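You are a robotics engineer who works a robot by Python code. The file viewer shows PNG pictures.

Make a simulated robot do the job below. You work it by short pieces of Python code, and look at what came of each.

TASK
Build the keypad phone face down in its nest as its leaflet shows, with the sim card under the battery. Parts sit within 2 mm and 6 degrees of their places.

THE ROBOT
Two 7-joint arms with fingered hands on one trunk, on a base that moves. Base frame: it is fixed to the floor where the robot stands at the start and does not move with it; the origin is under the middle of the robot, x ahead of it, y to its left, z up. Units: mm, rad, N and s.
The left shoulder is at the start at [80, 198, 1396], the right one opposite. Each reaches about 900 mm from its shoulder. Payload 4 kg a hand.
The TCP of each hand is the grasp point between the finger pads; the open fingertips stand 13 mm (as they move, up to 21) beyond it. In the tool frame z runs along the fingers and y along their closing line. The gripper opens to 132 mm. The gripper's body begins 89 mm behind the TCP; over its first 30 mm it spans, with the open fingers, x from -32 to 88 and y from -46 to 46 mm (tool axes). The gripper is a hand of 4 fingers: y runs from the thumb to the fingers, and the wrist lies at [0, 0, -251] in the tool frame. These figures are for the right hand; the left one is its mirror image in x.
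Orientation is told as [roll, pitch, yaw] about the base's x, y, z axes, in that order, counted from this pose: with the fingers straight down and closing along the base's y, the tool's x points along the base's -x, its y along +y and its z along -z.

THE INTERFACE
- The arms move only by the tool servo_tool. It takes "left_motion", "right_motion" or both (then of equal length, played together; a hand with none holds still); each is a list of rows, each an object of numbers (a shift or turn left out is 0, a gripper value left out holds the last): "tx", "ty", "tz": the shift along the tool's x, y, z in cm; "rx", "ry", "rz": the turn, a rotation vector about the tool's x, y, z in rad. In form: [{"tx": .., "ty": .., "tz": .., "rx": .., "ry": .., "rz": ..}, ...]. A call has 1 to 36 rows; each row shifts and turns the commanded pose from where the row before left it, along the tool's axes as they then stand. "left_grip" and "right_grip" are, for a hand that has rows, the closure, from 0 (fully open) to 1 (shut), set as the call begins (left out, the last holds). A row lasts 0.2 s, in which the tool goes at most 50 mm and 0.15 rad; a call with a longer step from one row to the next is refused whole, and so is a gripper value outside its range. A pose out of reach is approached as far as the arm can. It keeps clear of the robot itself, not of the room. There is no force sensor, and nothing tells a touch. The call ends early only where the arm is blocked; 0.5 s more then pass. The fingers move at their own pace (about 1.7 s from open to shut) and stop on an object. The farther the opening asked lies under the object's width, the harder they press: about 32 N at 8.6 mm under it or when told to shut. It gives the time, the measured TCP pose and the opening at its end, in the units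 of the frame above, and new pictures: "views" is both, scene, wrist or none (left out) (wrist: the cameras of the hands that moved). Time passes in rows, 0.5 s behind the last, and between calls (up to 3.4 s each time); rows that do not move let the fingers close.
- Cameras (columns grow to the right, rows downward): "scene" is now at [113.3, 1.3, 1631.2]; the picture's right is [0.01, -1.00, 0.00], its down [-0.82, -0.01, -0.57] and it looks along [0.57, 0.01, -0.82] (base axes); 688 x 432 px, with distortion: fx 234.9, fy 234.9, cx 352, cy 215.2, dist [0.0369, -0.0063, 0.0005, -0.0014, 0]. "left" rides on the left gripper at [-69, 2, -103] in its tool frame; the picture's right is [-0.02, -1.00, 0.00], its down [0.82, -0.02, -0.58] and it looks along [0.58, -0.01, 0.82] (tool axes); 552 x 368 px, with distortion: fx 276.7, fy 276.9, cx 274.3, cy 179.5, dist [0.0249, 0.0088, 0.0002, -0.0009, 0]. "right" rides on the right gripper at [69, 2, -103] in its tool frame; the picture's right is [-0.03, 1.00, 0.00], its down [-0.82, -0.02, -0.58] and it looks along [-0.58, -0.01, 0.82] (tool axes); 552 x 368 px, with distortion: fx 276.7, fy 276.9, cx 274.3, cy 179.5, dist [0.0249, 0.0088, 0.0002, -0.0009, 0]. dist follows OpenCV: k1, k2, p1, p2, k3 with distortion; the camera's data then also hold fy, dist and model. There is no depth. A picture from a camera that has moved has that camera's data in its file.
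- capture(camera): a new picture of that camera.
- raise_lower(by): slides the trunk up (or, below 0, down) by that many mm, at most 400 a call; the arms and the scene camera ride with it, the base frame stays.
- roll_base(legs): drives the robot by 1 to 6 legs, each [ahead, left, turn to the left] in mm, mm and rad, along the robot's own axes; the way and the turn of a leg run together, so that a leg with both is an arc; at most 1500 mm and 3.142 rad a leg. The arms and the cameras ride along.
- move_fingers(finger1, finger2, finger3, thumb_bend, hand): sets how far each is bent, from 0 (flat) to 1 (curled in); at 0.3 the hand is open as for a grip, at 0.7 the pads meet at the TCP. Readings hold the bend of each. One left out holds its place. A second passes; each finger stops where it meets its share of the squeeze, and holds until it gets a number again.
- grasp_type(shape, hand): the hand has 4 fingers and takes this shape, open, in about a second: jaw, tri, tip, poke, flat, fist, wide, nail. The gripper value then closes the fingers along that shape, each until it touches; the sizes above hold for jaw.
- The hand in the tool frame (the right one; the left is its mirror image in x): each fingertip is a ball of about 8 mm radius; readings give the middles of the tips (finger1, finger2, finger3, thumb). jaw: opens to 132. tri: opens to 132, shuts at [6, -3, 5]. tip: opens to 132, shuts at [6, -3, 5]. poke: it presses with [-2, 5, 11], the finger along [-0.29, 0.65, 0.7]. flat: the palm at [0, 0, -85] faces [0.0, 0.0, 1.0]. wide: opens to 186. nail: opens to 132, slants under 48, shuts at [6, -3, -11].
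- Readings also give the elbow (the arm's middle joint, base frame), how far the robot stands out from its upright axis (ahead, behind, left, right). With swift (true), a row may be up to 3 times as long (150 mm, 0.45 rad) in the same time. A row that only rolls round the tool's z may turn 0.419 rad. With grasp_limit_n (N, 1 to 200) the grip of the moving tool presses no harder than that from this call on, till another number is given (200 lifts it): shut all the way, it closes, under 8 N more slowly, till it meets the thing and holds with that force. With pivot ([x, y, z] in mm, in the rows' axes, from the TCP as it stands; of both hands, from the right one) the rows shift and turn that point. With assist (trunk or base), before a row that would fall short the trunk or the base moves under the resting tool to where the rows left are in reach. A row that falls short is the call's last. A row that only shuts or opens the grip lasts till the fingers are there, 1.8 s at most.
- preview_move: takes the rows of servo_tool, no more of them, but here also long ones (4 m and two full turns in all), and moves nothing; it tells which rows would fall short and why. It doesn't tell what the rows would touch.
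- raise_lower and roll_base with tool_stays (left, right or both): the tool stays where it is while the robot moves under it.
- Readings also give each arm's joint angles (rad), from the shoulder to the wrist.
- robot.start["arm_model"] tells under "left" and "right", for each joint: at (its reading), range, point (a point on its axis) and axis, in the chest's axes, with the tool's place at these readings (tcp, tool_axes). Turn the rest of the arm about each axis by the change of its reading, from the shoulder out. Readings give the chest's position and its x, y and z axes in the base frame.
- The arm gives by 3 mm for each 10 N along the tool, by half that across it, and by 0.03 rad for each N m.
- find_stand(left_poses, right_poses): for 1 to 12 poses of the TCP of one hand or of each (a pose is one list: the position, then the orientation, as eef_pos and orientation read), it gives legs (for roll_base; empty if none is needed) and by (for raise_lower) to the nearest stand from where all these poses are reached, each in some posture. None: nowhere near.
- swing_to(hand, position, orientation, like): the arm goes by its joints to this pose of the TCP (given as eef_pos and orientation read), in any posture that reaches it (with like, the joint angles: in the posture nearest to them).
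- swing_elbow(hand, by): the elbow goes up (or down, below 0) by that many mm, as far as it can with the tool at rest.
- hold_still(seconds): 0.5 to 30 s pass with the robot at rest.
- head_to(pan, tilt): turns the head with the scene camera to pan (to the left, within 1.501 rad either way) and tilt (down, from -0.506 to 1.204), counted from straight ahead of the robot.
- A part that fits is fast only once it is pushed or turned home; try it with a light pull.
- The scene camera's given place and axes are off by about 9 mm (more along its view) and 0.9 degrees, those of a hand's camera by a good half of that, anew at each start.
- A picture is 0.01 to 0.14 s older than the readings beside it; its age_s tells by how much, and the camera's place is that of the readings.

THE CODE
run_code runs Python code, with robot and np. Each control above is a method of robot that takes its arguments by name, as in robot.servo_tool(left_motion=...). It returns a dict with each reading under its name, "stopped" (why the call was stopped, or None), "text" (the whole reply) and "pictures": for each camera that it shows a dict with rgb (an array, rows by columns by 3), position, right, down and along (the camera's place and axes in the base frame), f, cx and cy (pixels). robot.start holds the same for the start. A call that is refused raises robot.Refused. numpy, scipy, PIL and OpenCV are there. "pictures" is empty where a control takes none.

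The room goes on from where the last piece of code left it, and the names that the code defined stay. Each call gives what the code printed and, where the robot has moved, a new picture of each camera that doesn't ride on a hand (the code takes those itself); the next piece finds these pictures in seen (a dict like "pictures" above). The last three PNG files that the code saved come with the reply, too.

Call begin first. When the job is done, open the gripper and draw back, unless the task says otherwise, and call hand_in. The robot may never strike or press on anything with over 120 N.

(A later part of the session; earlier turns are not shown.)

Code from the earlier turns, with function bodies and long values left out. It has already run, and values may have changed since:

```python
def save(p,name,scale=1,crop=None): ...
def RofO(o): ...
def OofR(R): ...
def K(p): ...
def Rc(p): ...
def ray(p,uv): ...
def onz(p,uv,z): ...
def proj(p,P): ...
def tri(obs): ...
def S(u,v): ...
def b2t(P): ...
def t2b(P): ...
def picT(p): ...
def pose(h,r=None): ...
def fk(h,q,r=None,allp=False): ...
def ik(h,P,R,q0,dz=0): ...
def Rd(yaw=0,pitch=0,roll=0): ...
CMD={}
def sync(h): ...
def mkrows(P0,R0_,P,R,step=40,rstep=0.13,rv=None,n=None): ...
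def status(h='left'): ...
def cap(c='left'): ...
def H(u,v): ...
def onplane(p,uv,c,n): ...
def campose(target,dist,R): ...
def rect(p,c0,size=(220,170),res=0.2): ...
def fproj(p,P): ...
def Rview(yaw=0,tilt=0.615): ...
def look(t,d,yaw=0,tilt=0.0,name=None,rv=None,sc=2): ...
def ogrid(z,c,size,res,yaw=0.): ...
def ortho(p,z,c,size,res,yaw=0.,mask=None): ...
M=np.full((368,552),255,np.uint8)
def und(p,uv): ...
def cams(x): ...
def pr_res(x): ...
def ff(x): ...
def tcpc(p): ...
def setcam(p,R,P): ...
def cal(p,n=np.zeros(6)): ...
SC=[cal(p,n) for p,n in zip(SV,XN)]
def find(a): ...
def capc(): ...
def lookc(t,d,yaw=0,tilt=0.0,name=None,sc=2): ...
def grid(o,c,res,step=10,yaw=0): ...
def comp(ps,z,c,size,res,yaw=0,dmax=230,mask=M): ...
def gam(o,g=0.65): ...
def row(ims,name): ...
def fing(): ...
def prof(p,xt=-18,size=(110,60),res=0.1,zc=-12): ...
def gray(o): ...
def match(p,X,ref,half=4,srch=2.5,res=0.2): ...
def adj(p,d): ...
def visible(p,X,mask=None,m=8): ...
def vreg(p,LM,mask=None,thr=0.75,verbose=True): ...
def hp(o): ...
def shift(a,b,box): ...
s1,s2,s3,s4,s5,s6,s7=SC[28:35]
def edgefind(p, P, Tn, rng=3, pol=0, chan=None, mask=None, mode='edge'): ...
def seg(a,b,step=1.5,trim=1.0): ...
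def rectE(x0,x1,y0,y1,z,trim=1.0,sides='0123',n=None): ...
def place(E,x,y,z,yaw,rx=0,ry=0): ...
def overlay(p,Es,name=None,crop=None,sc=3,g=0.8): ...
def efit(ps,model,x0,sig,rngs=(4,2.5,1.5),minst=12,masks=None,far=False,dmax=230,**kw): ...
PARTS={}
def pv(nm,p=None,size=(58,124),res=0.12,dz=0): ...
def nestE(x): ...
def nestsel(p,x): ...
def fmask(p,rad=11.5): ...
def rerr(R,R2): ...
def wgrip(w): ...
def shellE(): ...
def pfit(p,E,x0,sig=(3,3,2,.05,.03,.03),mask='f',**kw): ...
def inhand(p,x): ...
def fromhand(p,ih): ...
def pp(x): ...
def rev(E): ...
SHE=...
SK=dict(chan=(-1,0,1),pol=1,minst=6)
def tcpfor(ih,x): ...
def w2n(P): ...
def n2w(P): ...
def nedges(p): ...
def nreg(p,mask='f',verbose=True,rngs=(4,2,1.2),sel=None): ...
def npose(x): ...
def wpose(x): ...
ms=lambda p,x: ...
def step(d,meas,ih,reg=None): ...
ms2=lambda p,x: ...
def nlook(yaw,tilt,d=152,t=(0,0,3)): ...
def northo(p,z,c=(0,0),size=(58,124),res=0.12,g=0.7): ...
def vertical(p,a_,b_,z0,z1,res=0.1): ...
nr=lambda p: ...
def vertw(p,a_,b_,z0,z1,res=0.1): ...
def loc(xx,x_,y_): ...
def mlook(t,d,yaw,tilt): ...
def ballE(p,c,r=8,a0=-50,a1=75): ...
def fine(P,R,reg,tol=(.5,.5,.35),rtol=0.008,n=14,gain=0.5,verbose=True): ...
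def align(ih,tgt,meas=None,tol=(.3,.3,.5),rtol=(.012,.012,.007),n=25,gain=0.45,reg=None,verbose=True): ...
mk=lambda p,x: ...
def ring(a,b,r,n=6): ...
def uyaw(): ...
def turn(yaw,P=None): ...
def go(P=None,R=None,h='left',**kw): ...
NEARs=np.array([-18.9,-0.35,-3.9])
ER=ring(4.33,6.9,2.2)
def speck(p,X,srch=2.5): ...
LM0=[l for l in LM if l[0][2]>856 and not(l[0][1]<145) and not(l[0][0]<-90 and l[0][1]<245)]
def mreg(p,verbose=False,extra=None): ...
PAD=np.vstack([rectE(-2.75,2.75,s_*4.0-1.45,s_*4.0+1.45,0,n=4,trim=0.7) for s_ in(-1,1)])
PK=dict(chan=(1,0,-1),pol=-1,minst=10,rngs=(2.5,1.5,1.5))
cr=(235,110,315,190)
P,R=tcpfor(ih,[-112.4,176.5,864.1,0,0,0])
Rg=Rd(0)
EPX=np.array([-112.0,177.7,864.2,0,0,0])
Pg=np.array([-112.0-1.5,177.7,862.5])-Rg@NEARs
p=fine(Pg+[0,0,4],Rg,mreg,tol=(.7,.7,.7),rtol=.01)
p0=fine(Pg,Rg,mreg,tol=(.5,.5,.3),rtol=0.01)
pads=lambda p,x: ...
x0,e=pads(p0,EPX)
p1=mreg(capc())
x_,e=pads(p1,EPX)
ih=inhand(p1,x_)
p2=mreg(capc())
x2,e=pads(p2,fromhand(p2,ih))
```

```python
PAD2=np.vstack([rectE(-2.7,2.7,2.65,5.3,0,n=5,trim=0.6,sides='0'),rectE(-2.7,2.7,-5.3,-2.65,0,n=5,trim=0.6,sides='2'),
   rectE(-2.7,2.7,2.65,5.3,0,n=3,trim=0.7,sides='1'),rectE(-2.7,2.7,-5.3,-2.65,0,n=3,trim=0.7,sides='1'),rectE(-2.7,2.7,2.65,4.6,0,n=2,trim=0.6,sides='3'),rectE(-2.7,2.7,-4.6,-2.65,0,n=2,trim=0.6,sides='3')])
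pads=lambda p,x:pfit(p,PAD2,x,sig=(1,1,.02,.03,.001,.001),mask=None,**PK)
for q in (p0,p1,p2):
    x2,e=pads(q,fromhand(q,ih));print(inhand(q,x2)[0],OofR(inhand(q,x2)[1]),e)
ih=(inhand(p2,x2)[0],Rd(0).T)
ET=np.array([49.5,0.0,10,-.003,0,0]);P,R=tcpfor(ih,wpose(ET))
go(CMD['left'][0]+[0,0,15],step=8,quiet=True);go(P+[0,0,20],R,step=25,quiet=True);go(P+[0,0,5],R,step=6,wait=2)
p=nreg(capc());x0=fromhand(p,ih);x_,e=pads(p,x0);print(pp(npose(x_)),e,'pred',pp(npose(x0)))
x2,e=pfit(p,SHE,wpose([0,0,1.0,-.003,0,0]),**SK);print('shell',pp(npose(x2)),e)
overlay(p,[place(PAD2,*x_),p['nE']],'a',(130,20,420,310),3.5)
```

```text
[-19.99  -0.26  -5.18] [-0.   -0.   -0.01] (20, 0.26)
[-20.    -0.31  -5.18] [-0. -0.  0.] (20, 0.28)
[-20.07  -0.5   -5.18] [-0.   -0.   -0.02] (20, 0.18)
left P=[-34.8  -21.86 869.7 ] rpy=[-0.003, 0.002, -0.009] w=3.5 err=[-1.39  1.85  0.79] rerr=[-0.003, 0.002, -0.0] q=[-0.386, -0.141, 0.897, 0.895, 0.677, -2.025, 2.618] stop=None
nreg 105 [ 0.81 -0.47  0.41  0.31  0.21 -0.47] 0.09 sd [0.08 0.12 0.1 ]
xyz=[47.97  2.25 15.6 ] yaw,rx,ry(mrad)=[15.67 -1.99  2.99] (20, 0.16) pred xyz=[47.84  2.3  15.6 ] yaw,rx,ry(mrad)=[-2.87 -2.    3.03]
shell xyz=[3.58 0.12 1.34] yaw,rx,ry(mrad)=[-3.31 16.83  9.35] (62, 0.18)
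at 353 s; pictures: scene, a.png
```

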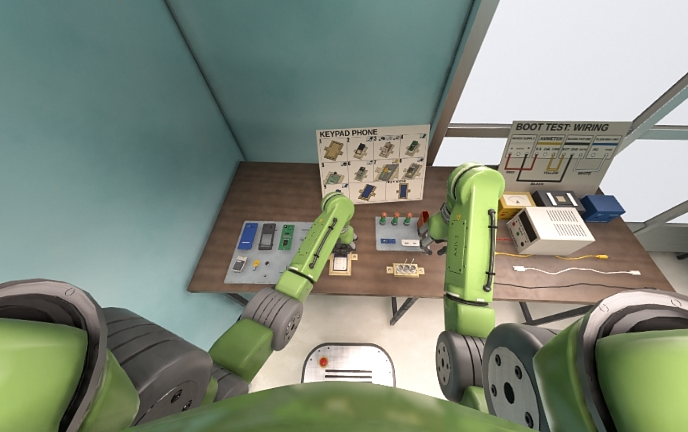

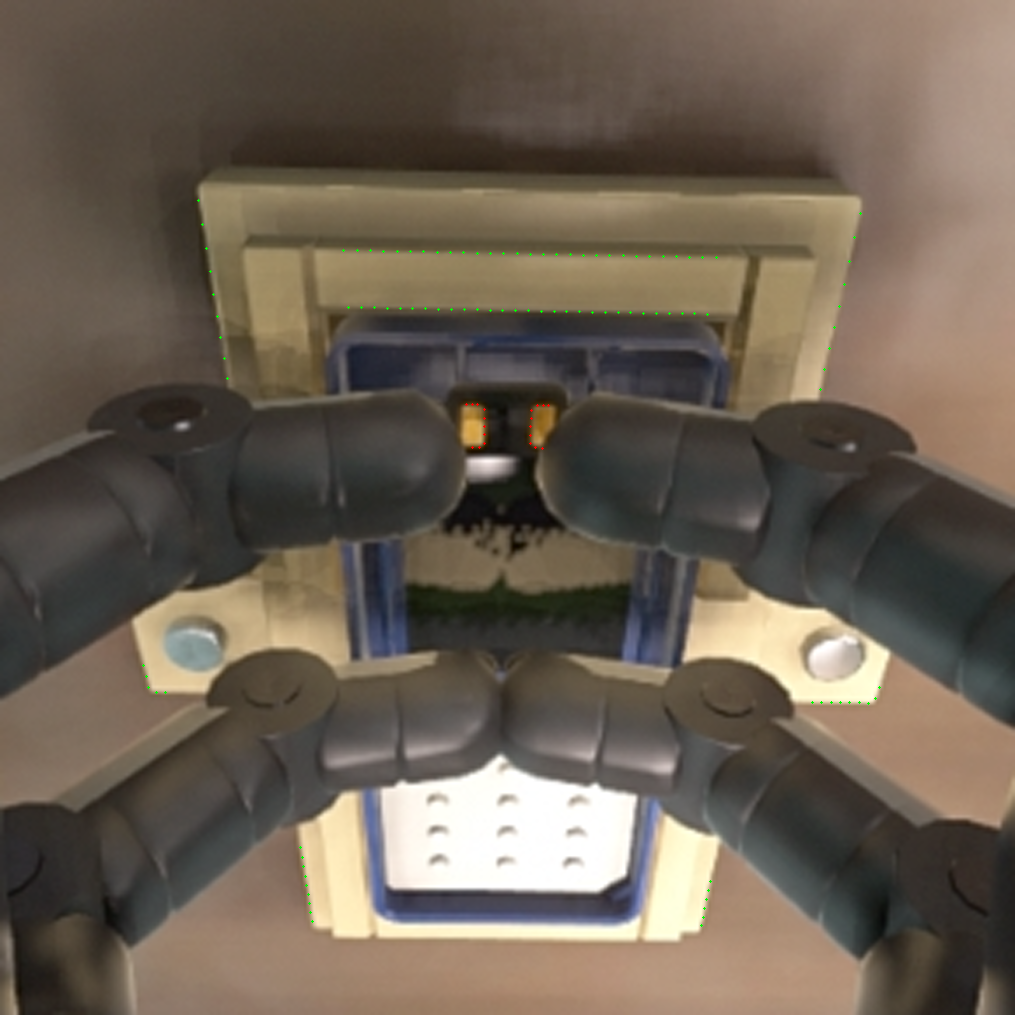

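```python
mp=lambda p,x:pads(p,x)[0]
p,x_,ok=align(ih,[49.5,0.0,9.0,0.008,0,0],mp,tol=(.4,.4,.6),rtol=(.015,.015,.03),n=10)
p,x_,ok=align(ih,[49.5,0.0,7.2,0.008,0,0],mp,tol=(.25,.3,.45),rtol=(.015,.015,.03),n=20)
print(inhand(p,x_)[0],ih[0]);fing()
overlay(p,[place(PAD2,*x_),p['nE']],'a',(200,70,350,210),7)
```

```text
al 0 xyz=[47.97  2.24 15.62] yaw,rx,ry(mrad)=[14.59 -2.02  3.05] cmdz 9.8 tcpz 10.5
  al 1 xyz=[49.54 -0.49 10.54] yaw,rx,ry(mrad)=[17.64 -1.45  1.4 ] cmdz 3.9 tcpz 5.4
  al 2 xyz=[49.82 -0.3   9.16] yaw,rx,ry(mrad)=[19.   -1.9   2.91] cmdz 3.2 tcpz 4.0
  al 3 xyz=[49.68 -0.32  9.  ] yaw,rx,ry(mrad)=[17.52 -1.88  3.18] cmdz 3.2 tcpz 3.9
  al 0 xyz=[49.67 -0.32  9.  ] yaw,rx,ry(mrad)=[14.97 -1.89  3.21] cmdz 3.2 tcpz 3.9
  al 1 xyz=[49.52 -0.06  7.53] yaw,rx,ry(mrad)=[21.53 -1.73  2.39] cmdz 1.5 tcpz 2.4
  al 2 xyz=[49.45 -0.21  7.43] yaw,rx,ry(mrad)=[25.8  -1.67  2.36] cmdz 1.5 tcpz 2.3
[-20.2   -0.56  -5.18] [-20.07  -0.5   -5.18]
nail 3.5 [0.73, 0.75, 0.75, 0.58] [[-18.2, 11.6, -10.9], [18.1, 6.2, -11.3], [18.4, -5.7, -10.7], [-18.2, -12.4, -10.3]]
at 357 s; pictures: scene, a.png
```

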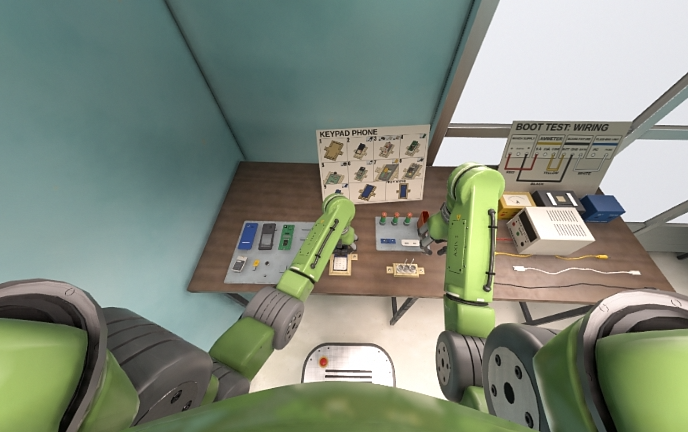

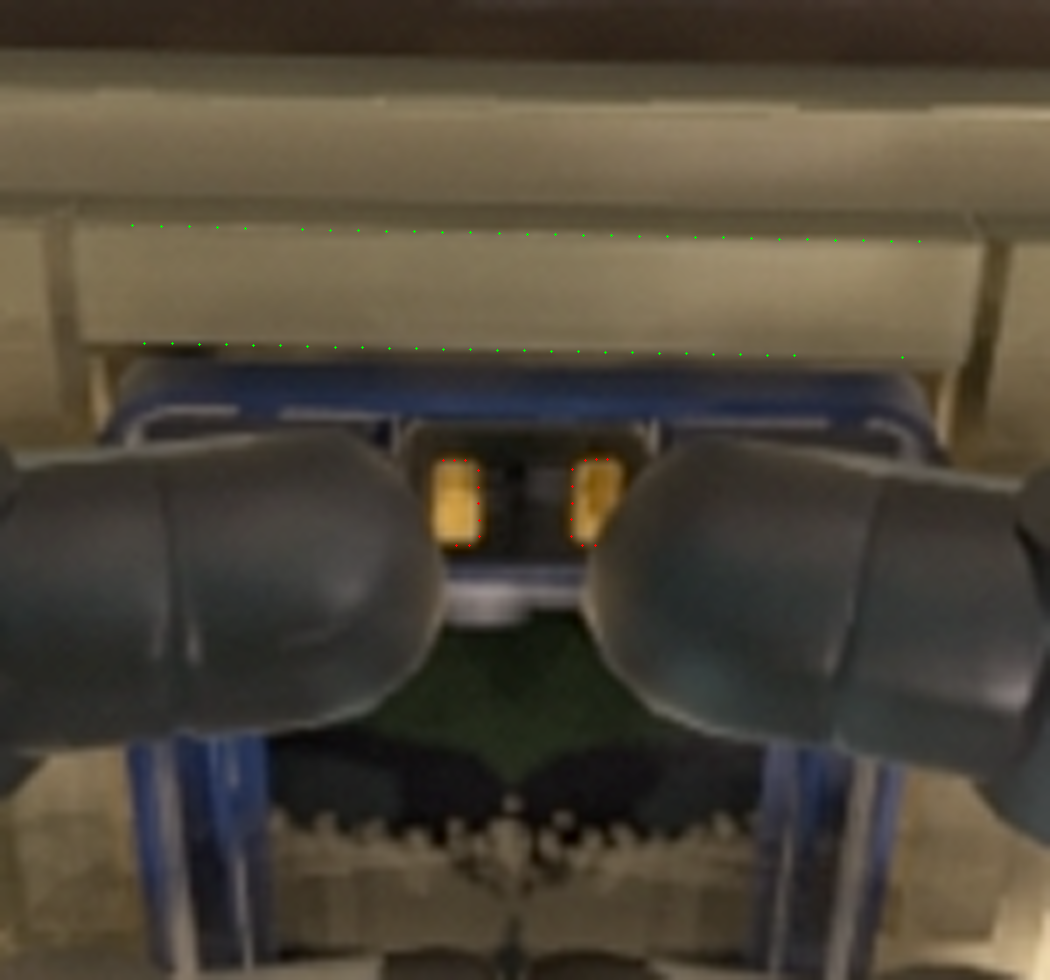

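```python
go(grip=wgrip(12),wait=3,quiet=True);fing()
p=nreg(capc());x_,e=pfit(p,PAD,wpose([49.5,0,4.8,0,0,0]),sig=(1,1,.02,.1,.001,.001),mask=None,**PK);print(pp(npose(x_)),e)
overlay(p,[place(PAD,*x_)],'a',(200,70,350,210),7)
go(CMD['left'][0]+[0,0,12],step=4,quiet=True);go(CMD['left'][0]+[0,0,20],step=10,quiet=True)
last=robot.grasp_type(shape='wide',hand='left')
j4=nlook(0,0.55,148,(40,0,3));j5=nlook(0,0.2,150,(0,0,3));j6=nlook(-np.pi/2,0.1,150,(30,0,3))
x_,e=efit([j4,j5,j6],lambda x:place(PAD,*x),wpose([49.5,0,4.8,0,0,0]),(1,1,1.5,.1,.1,.1),**PK);print(pp(npose(x_)),e)
row([northo(q,4.5,(47,0),(30,30),0.065) for q in(j4,j5,j6)],'b')
```

```text
nail 11.5 [0.71, 0.74, 0.73, 0.55] [[-18.0, 17.1, -10.6], [17.7, 9.9, -11.6], [18.1, -11.2, -11.8], [-17.5, -15.6, -10.3]]
nreg 107 [-0.31 -0.44 -0.25  0.4   0.94  1.65] 0.1 sd [0.07 0.12 0.1 ]
xyz=[50.09 -0.37  4.8 ] yaw,rx,ry(mrad)=[-8.68 -0.   -0.04] (32, 0.14)
nreg 140 [-0.08 -0.31  0.07  0.03  0.07 -0.31] 0.06 sd [0.14 0.15 0.07]
nreg 173 [ 0.16  0.21 -0.53  0.44 -1.1   0.54] 0.1 sd [0.12 0.13 0.07]
nreg 108 [-0.15  0.33  0.26 -0.14  0.23  0.56] 0.04 sd [0.15 0.09 0.11]
xyz=[49.75 -0.1   4.77] yaw,rx,ry(mrad)=[ -37.29   88.51 -175.74] (93, 0.18)
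at 368 s; pictures: scene, a.png, b.png
```

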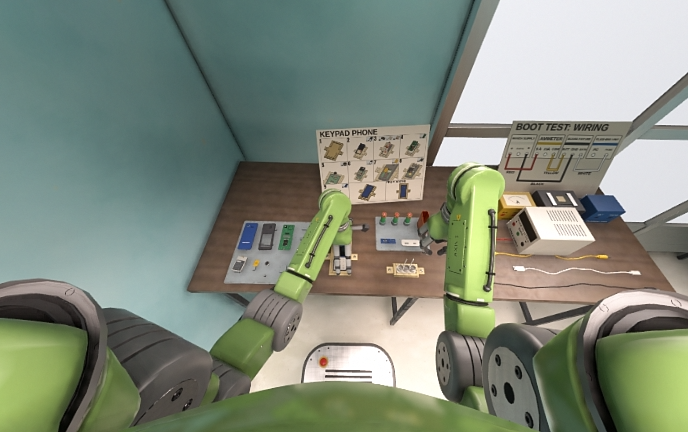

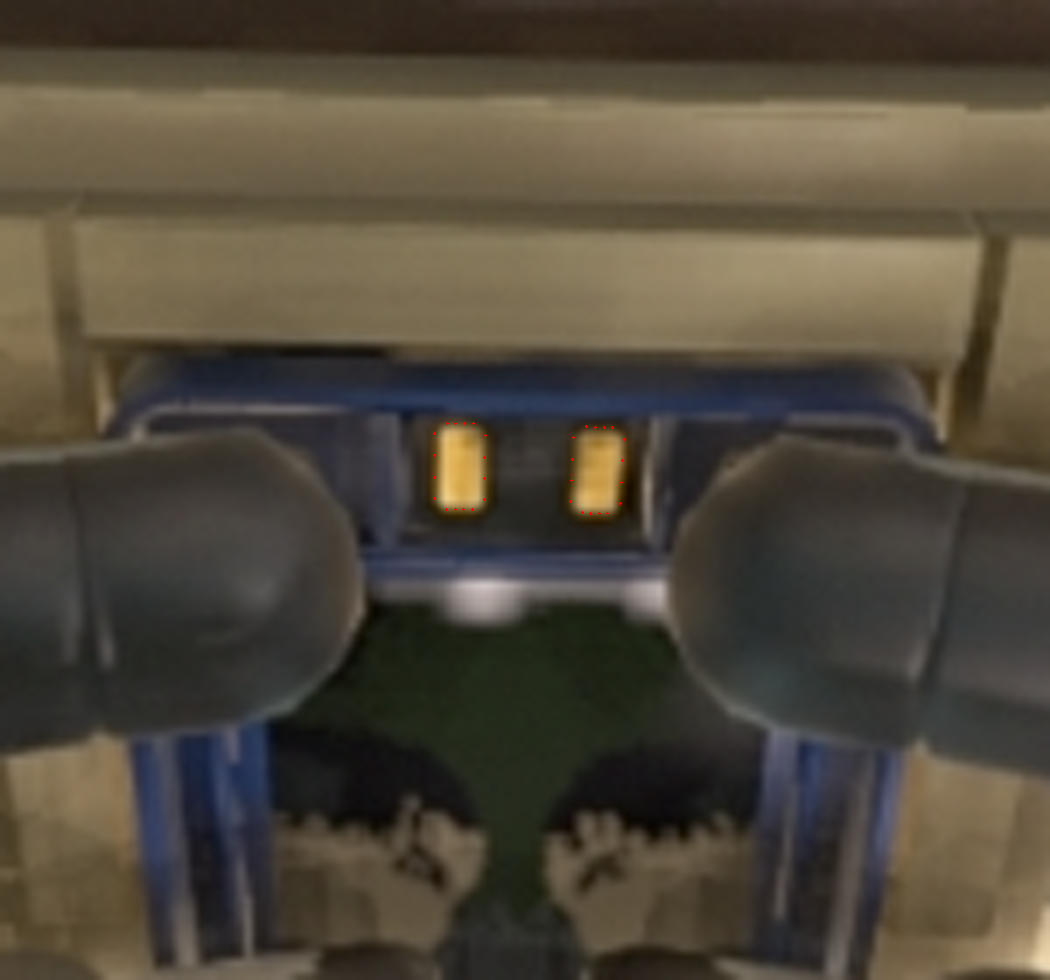

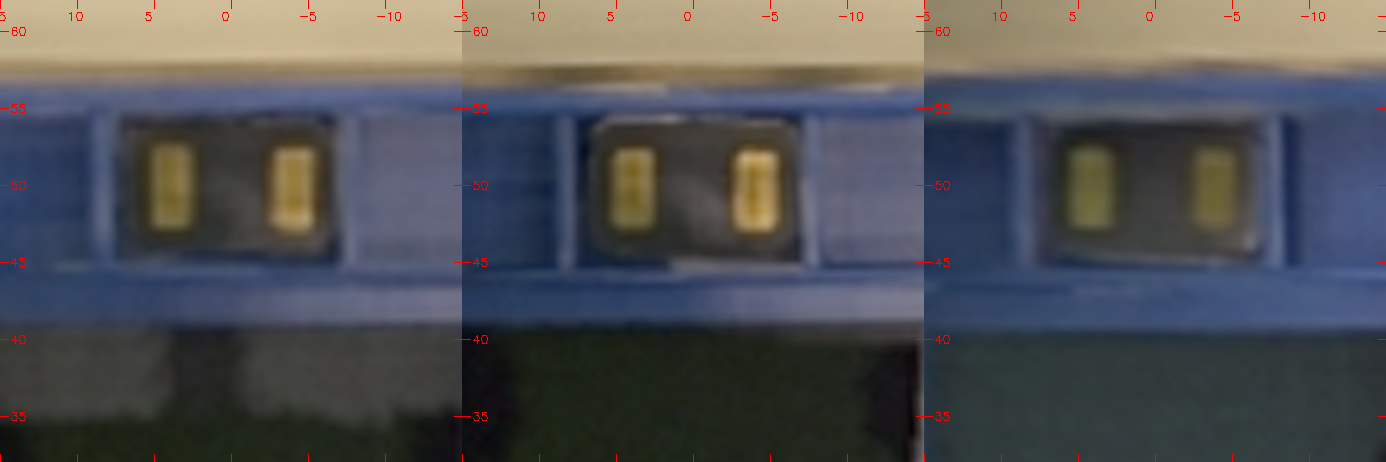

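```python
LM0=[l for l in LM0 if not(l[0][0]<-90 and l[0][1]<145)]
go(n2w([0,20,70]),quiet=True);turn(0.0,[-100,90,920])
d1=mlook([-115,105,864],150,0,0.3)
dx=PARTS['disp'];DE=rectE(-22.85,22.85,-17.85,17.85,0,trim=1.5)
ORG=rectE(-22.8,-10,-12,12,0,trim=1,sides='012');OK_=dict(chan=(1,0,-1),pol=-1,minst=15)
xd,e=efit([d1],lambda x:place(DE,*x),[*dx[:3],dx[3]],[2,2,.02,.05],masks=M,far=True);print(xd,xd[3],dx,e)
xo,e=efit([d1,s5,s4,SC[2],SC[4]],lambda x:place(rectE(-22.8,x[0],-x[1],x[1],x[2],trim=1,sides='012',n=10),*dx[:4]),[-10,12,0],[1,1,.5],masks=M,**OK_);print(xo,e)
ORG=rectE(-22.8,xo[0],-xo[1],xo[1],xo[2],trim=1,sides='012')
last=robot.grasp_type(shape='nail',hand='left')
DX0=np.array([dx[0],dx[1],864.45,dx[3],0,0]);Rg=Rd(dx[3]);Pg=np.array([dx[0],dx[1],863.15])-Rg@np.array([-0.9,-0.35,-3.65])
go(Pg+[0,0,25],Rg,grip=wgrip(34),wait=8);fing()
p=fine(Pg+[0,0,5],Rg,mreg,tol=(.8,.8,1))
p0=fine(Pg,Rg,mreg,tol=(.7,.6,.3));mreg(capc(),True)
x_,e=pfit(p0,DE,DX0,minst=8);print(pp(x_),e,pp(DX0))
x2,e=pfit(p0,ORG,DX0,sig=(2,2,.02,.05,.001,.001),**OK_);print(pp(x2),e)
overlay(p0,[place(DE,*DX0),place(ORG,*DX0)],'a',(150,70,400,290),4)
```

```text
mreg 14 14 [-0.67 -0.29  0.33 -0.02  0.35  0.21] 0.12
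[-115.35  104.82  864.38   -0.1 ] -0.09852065416144172 [-115.29  104.74  864.38   -0.1    45.64   35.68] (78, 0.11)
[-10.02  11.91  -0.04] (136, 0.1)
left P=[-116.02  107.62  883.8 ] rpy=[-0.002, 0.004, -0.095] w=34.6 err=[ 0.14  2.44 -0.7 ] rerr=[-0.002, 0.004, 0.004] q=[-0.101, -0.635, 1.101, 1.246, 0.731, -2.122, 2.302] stop=None
nail 34.6 [0.64, 0.64, 0.65, 0.47] [[-17.8, 24.8, -11.3], [17.7, 25.6, -11.2], [17.9, -25.3, -10.6], [-17.2, -25.3, -11.6]]
mreg 3 2 [ 0.46  0.61 -0.09  0.16 -0.16 -0.42] 0.07
  fine 0 [ -0.18  -2.05 -19.93] [-1.1  -2.48 -5.9 ]
few 2
  fine 1 [ 0.81  0.07 -0.15] [-0.6  -4.3  -2.93]
few 2
  fine 2 [ 0.25  0.99 -0.09] [ 0.66 -2.06 -3.6 ]
few 2
  fine 3 [-0.89 -0.18  0.83] [ 0.01 -1.75 -4.55]
few 2
  fine 4 [ 0.65  1.6  -0.4 ] [ 0.83 -2.27 -4.58]
few 2
  fine 5 [1.07 0.16 0.1 ] [-0.17 -2.25  6.23]
few 2
  fine 6 [ 0.02 -1.53  0.01] [ 0.23 -2.05  5.57]
few 2
  fine 7 [-0.32 -0.25 -0.37] [-0.35 -0.32  0.5 ]
few 2
  fine 0 [-0.32 -0.25 -5.37] [-0.35 -0.32  0.5 ]
few 2
  fine 1 [-1.37  0.37 -0.75] [ 1.68 -0.14 -0.79]
few 2
  fine 2 [-1.16  0.38 -0.66] [ 1.26 -0.26 -0.7 ]
few 2
  fine 3 [0.88 0.13 0.83] [-0.38 -1.72 -0.41]
few 2
  fine 4 [0.86 0.21 0.83] [-0.38 -1.79 -0.27]
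mreg 3 3 [-0.85  1.45  0.66  0.5   0.4  -0.02] 0.1
  fine 5 [ 0.02 -0.4   0.27] [-0.79 -0.29  0.07]
mreg 3 3 [-0.85  1.45  0.63  0.5   0.39 -0.04] 0.1
xyz=[-114.19  104.67  864.94] yaw,rx,ry(mrad)=[-93.43  -5.97  29.41] (75, 0.07) xyz=[-115.29  104.74  864.45] yaw,rx,ry(mrad)=[-99.25   0.     0.  ]
xyz=[-115.33  104.73  864.45] yaw,rx,ry(mrad)=[-97.84  -0.     0.  ] (31, 0.03)
at 386 s; pictures: scene, a.png
```

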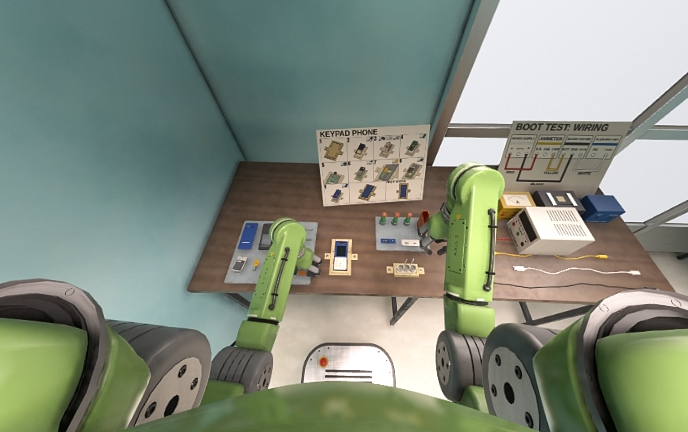

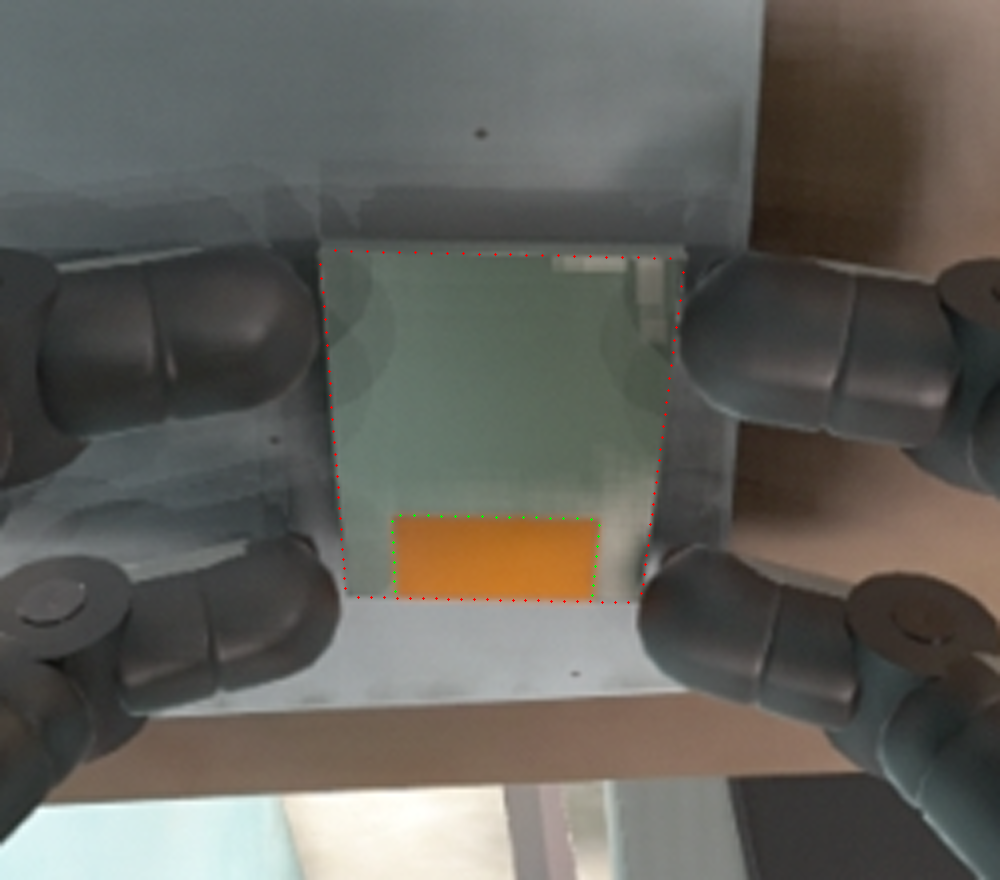

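```python
DE2=np.vstack([rectE(-22.85,22.85,-17.85,17.85,0,trim=1.5,sides='023'),ORG])
dfit=lambda p,x,s=(1,1,.02,.03,.001,.001):pfit(p,DE2,x,sig=s,minst=8,rngs=(2.5,1.5,1.2))
x0,e=dfit(p0,DX0);print(pp(x0),e);ih0=inhand(p0,x0);print(ih0[0])
go(grip=1,lim=5,wait=6,quiet=True);fing()
p1=mreg(capc());x_,e=dfit(p1,DX0);print(pp(x_),e,p1['T'][0]-Pg);ih=inhand(p1,x_);print(ih[0])
go(CMD['left'][0]+[0,0,16],step=5,wait=1,quiet=True);fing()
p2=capc()
for q in(p0,p1,p2):
    x2,e=dfit(q,fromhand(q,ih),(1,1,1,.03,.02,.02));print(pp(x2),e,inhand(q,x2)[0])
cr=(170,110,380,240)
row([overlay(p1,[place(DE2,*x_)],crop=cr,sc=3.3),overlay(p2,[place(DE2,*x2)],crop=cr,sc=3.3)],'a')
```

```text
xyz=[-115.29  104.76  864.46] yaw,rx,ry(mrad)=[-94.21  -0.24  -0.22] (85, 0.09)
[-0.97 -0.72 -5.23]
nail 29.0 [0.66, 0.67, 0.66, 0.5] [[-18.6, 21.9, -10.7], [17.8, 21.9, -10.2], [17.9, -22.8, -10.6], [-17.8, -23.7, -11.3]]
few 2
xyz=[-113.71  105.53  864.45] yaw,rx,ry(mrad)=[-94.8    0.1   -0.66] (38, 0.17) [ 0.94 -1.23 -0.74]
[-1.33  1.72 -5.68]
nail 29.0 [0.66, 0.67, 0.66, 0.5] [[-18.6, 21.9, -10.7], [17.8, 21.9, -10.2], [17.9, -22.8, -10.6], [-17.8, -23.7, -11.3]]
xyz=[-114.75  106.53  865.05] yaw,rx,ry(mrad)=[-84.15 -15.38  -9.99] (44, 0.06) [-1.32  1.09 -5.82]
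xyz=[-113.08  105.76  865.68] yaw,rx,ry(mrad)=[-97.59   4.24 -30.12] (40, 0.06) [-1.94  2.02 -6.91]
xyz=[-113.32  107.24  883.78] yaw,rx,ry(mrad)=[-97.66   1.9  -33.36] (41, 0.07) [-1.97  2.11 -6.94]
at 389 s; pictures: scene, a.png
```

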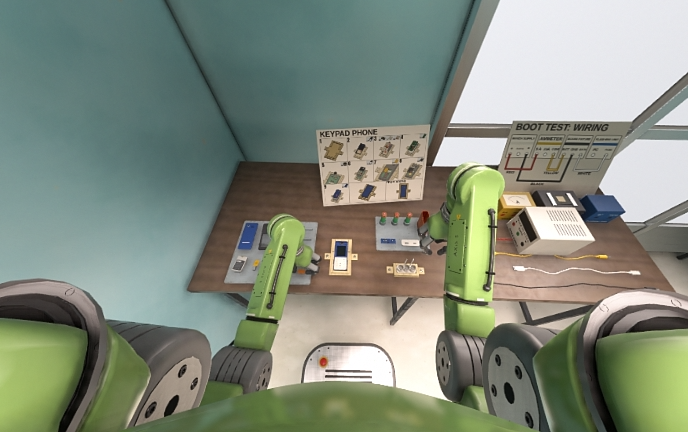

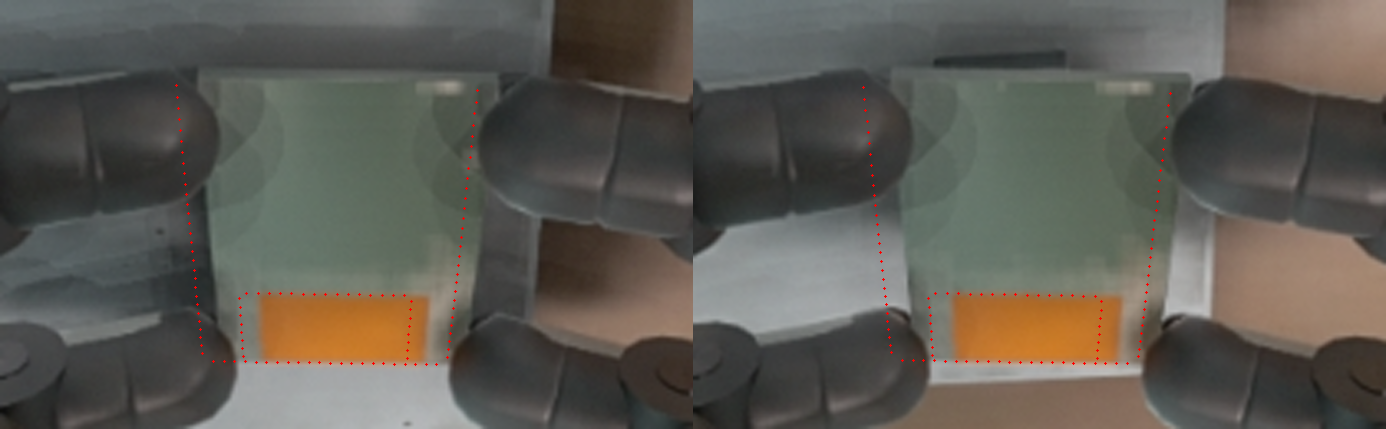

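```python
for q in(p0,p1,p2):
    x2,e=dfit(q,fromhand(q,ih0),(1,1,1,.03,.02,.02));print(pp(x2),e,inhand(q,x2)[0])
    x2,e=dfit(q,fromhand(q,ih0));print('  ',pp(x2),e,inhand(q,x2)[0])
ih=inhand(p2,x2)
DT=np.array([19.8,0.03,10.4,-.003,0,0]);P,R=tcpfor(ih,wpose(DT))
go(CMD['left'][0]+[0,0,10],step=8,quiet=True);go(P+[0,0,22],R,step=25,quiet=True);go(P+[0,0,5],R,step=6,wait=2)
p=nreg(capc());x0=fromhand(p,ih);x_,e=dfit(p,x0);print(pp(npose(x_)),e,'pred',pp(npose(x0)))
overlay(p,[place(DE2,*x_),p['nE']],'a',(130,20,420,310),3.5)
```

```text
xyz=[-115.05  104.72  864.89] yaw,rx,ry(mrad)=[-95.67  -2.74  -9.27] (83, 0.05) [-1.2  -0.74 -5.67]
   xyz=[-115.28  104.76  864.46] yaw,rx,ry(mrad)=[-94.17  -0.48  -0.43] (85, 0.09) [-0.97 -0.72 -5.24]
xyz=[-114.41  103.08  864.27] yaw,rx,ry(mrad)=[-90.24  -2.8  -19.85] (69, 0.07) [-0.88 -0.79 -5.51]
   xyz=[-114.35  103.06  863.99] yaw,rx,ry(mrad)=[-90.78  -1.29  -0.99] (69, 0.14) [-0.94 -0.8  -5.23]
xyz=[-114.61  104.42  882.41] yaw,rx,ry(mrad)=[-91.52  -4.07 -21.96] (69, 0.07) [-0.95 -0.82 -5.57]
   xyz=[-114.57  104.4   882.07] yaw,rx,ry(mrad)=[-92.77  -0.65  -1.28] (71, 0.14) [-0.99 -0.84 -5.23]
left P=[-43.18 -21.76 868.3 ] rpy=[0.002, 0.004, -0.01] w=29.4 err=[ 0.85  1.57 -0.96] rerr=[0.001, 0.003, 0.005] q=[-0.398, -0.194, 0.963, 0.862, 0.663, -2.002, 2.615] stop=None
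nreg 122 [ 0.51 -1.6   0.39 -0.07  0.57  0.9 ] 0.1 sd [0.07 0.11 0.09]
xyz=[19.88  0.86 14.35] yaw,rx,ry(mrad)=[-7.26 -0.1   1.41] (71, 0.11) pred xyz=[20.09  0.84 14.35] yaw,rx,ry(mrad)=[0.01 0.25 1.43]
at 393 s; pictures: scene, a.png
```

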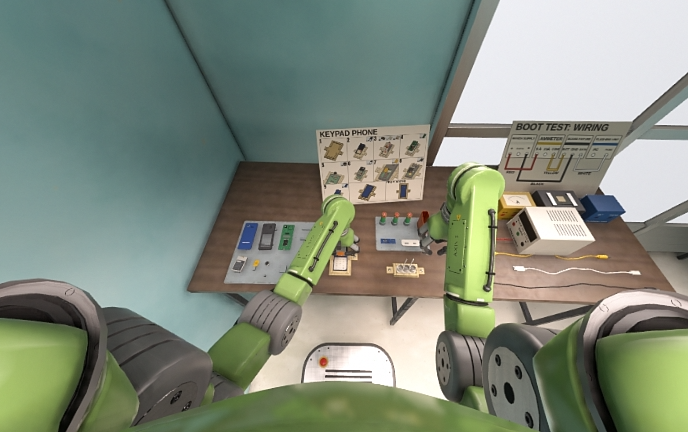

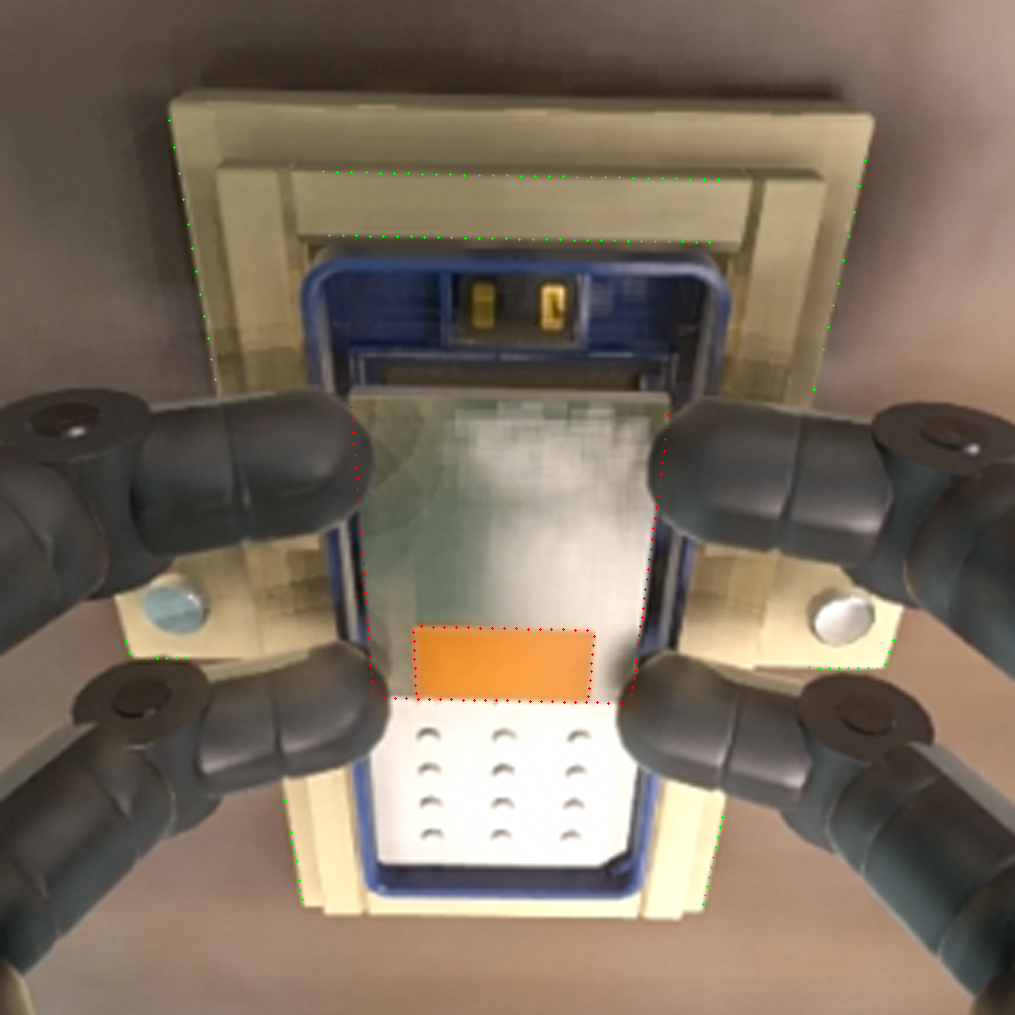

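```python
def md(p,x):
    y=dfit(p,x)[0];return (y+x)/2
DT[2]=10.6
p,x_,ok=align(ih,DT,md,tol=(.2,.2,.5),rtol=(.012,.012,.007),n=40)
if ok:
    go(grip=wgrip(34.5),wait=3,quiet=True);fing()
    p=nreg(capc());x_,e=dfit(p,wpose([19.8,0,4.85,-.003,0,0]),(1,1,2,.03,.05,.05));print(pp(npose(x_)),e)
overlay(p,[place(DE2,*x_)],'a',(130,20,420,310),3.5)
```

```text
al 0 xyz=[19.99  0.84 14.37] yaw,rx,ry(mrad)=[-3.77 -0.01  1.51] cmdz 10.2 tcpz 9.1
  al 1 xyz=[19.84 -0.38 11.81] yaw,rx,ry(mrad)=[-3.07  1.12  3.72] cmdz 6.8 tcpz 6.6
  al 2 xyz=[19.75 -0.38 11.97] yaw,rx,ry(mrad)=[-3.12  0.55  3.3 ] cmdz 6.2 tcpz 6.7
  al 3 xyz=[19.7   0.24 11.22] yaw,rx,ry(mrad)=[-3.47  0.47  2.67] cmdz 5.6 tcpz 6.0
  al 4 xyz=[19.43  0.87 10.6 ] yaw,rx,ry(mrad)=[-1.62  0.72  2.74] cmdz 5.3 tcpz 5.4
  al 5 xyz=[19.31  0.6  10.69] yaw,rx,ry(mrad)=[-1.37  0.72  2.93] cmdz 5.3 tcpz 5.5
  al 6 xyz=[20.34  0.19 11.03] yaw,rx,ry(mrad)=[-1.2   1.21  2.59] cmdz 5.3 tcpz 5.8
  al 7 xyz=[20.15  0.14 10.24] yaw,rx,ry(mrad)=[-0.95 -0.12  2.29] cmdz 5.1 tcpz 5.0
  al 8 xyz=[20.14  0.07 10.25] yaw,rx,ry(mrad)=[-0.57 -0.36  2.18] cmdz 5.3 tcpz 5.0
  al 9 xyz=[20.13  0.06 10.24] yaw,rx,ry(mrad)=[-0.68 -0.39  2.19] cmdz 5.5 tcpz 5.0
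  al 10 xyz=[18.86  0.73 10.46] yaw,rx,ry(mrad)=[-1.21 -2.29  2.51] cmdz 5.6 tcpz 5.2
  al 11 xyz=[20.06  0.24 11.12] yaw,rx,ry(mrad)=[-0.62 -0.35  2.26] cmdz 5.6 tcpz 5.9
  al 12 xyz=[20.   -1.16 10.63] yaw,rx,ry(mrad)=[-2.02  1.42  2.73] cmdz 5.4 tcpz 5.4
  al 13 xyz=[19.23 -0.45 10.51] yaw,rx,ry(mrad)=[-0.79 -0.14  1.28] cmdz 5.4 tcpz 5.3
  al 14 xyz=[19.1   0.3  10.74] yaw,rx,ry(mrad)=[-0.86 -0.18  2.12] cmdz 5.4 tcpz 5.5
  al 15 xyz=[19.09  0.18 10.87] yaw,rx,ry(mrad)=[-1.06  0.14  2.12] cmdz 5.4 tcpz 5.6
  al 16 xyz=[19.19  0.2  10.9 ] yaw,rx,ry(mrad)=[-3.28  0.07  1.99] cmdz 5.3 tcpz 5.7
  al 17 xyz=[20.12  0.31 10.92] yaw,rx,ry(mrad)=[-2.63  1.4   1.19] cmdz 5.1 tcpz 5.7
  al 18 xyz=[20.1   0.24 10.95] yaw,rx,ry(mrad)=[-2.85  1.7   1.35] cmdz 5.0 tcpz 5.7
  al 19 xyz=[20.1  -0.13 10.61] yaw,rx,ry(mrad)=[-2.92  1.34  1.  ] cmdz 4.8 tcpz 5.4
  al 20 xyz=[20.05 -0.14 10.56] yaw,rx,ry(mrad)=[-2.75  1.03  0.97] cmdz 4.8 tcpz 5.3
  al 21 xyz=[19.03 -0.49 10.42] yaw,rx,ry(mrad)=[-2.63 -1.93  0.89] cmdz 4.8 tcpz 5.2
  al 22 xyz=[19.72 -0.12 10.33] yaw,rx,ry(mrad)=[-4.03 -0.76  2.28] cmdz 4.8 tcpz 5.1
  al 23 xyz=[19.76 -0.07 10.34] yaw,rx,ry(mrad)=[-4.3  -0.6   1.96] cmdz 4.8 tcpz 5.1
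nail 33.7 [0.65, 0.65, 0.64, 0.49] [[-18.0, 24.4, -10.9], [17.6, 25.0, -11.2], [17.9, -25.0, -10.8], [-18.1, -25.3, -9.3]]
nreg 110 [ 0.54 -0.14 -0.09  0.12  0.18  1.13] 0.06 sd [0.07 0.12 0.08]
xyz=[20.66  0.32  4.28] yaw,rx,ry(mrad)=[ 38.15 -54.5  161.69] (81, 0.07)
at 407 s; pictures: scene, a.png
```

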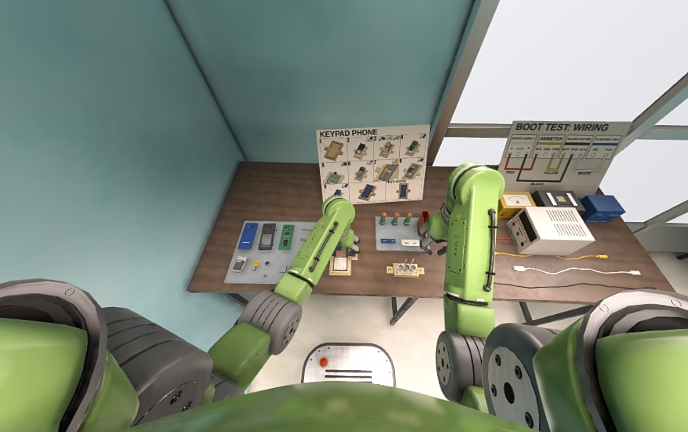

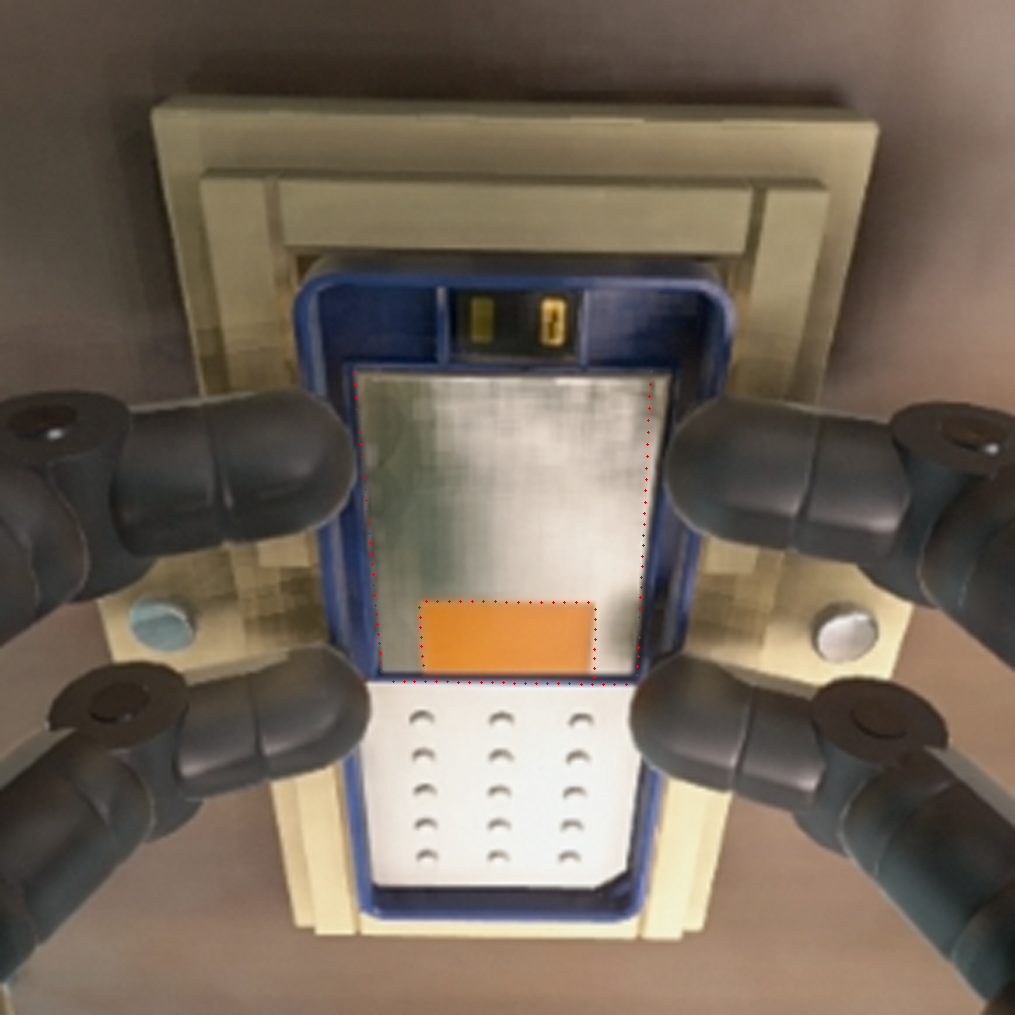

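```python
go(CMD['left'][0]+[0,0,30],step=8,quiet=True)
last=robot.grasp_type(shape='wide',hand='left')
j4=nlook(0,0.55,148,(20,0,3));j5=nlook(-np.pi/2,-0.1,150,(20,0,3));j6=nlook(-np.pi,0.0,150,(20,0,3));j7=nlook(-3*np.pi/2,-0.1,150,(20,0,3))
x_,e=efit([j4,j5,j6,j7],lambda x:place(DE,*x),wpose([19.8,0,4.85,-.003,0,0]),(1,1,1.5,.03,.05,.05),chan=(1,0,-1),pol=-1,far=True,rngs=(3,2,1.5),minst=8);print(pp(npose(x_)),e)
row([northo(q,4.85,(22,0),(50,70),0.14) for q in(j4,j5,j6,j7)],'a')
```

```text
nreg 144 [ 0.29  0.43 -0.36  0.22 -0.03 -1.45] 0.06 sd [0.14 0.15 0.06]
nreg 108 [ 0.01 -0.93  0.26 -0.87 -0.11  0.64] 0.06 sd [0.13 0.08 0.11]
nreg 144 [ 0.97  0.07  0.11  0.16  2.11 -0.76] 0.08 sd [0.1  0.12 0.07]
nreg 108 [ 0.8  -0.51 -0.08 -0.03 -0.98 -0.06] 0.05 sd [0.13 0.08 0.11]
xyz=[20.03  0.41  4.35] yaw,rx,ry(mrad)=[ -5.04 -27.22   3.98] (253, 0.25)
at 420 s; pictures: scene, a.png
```

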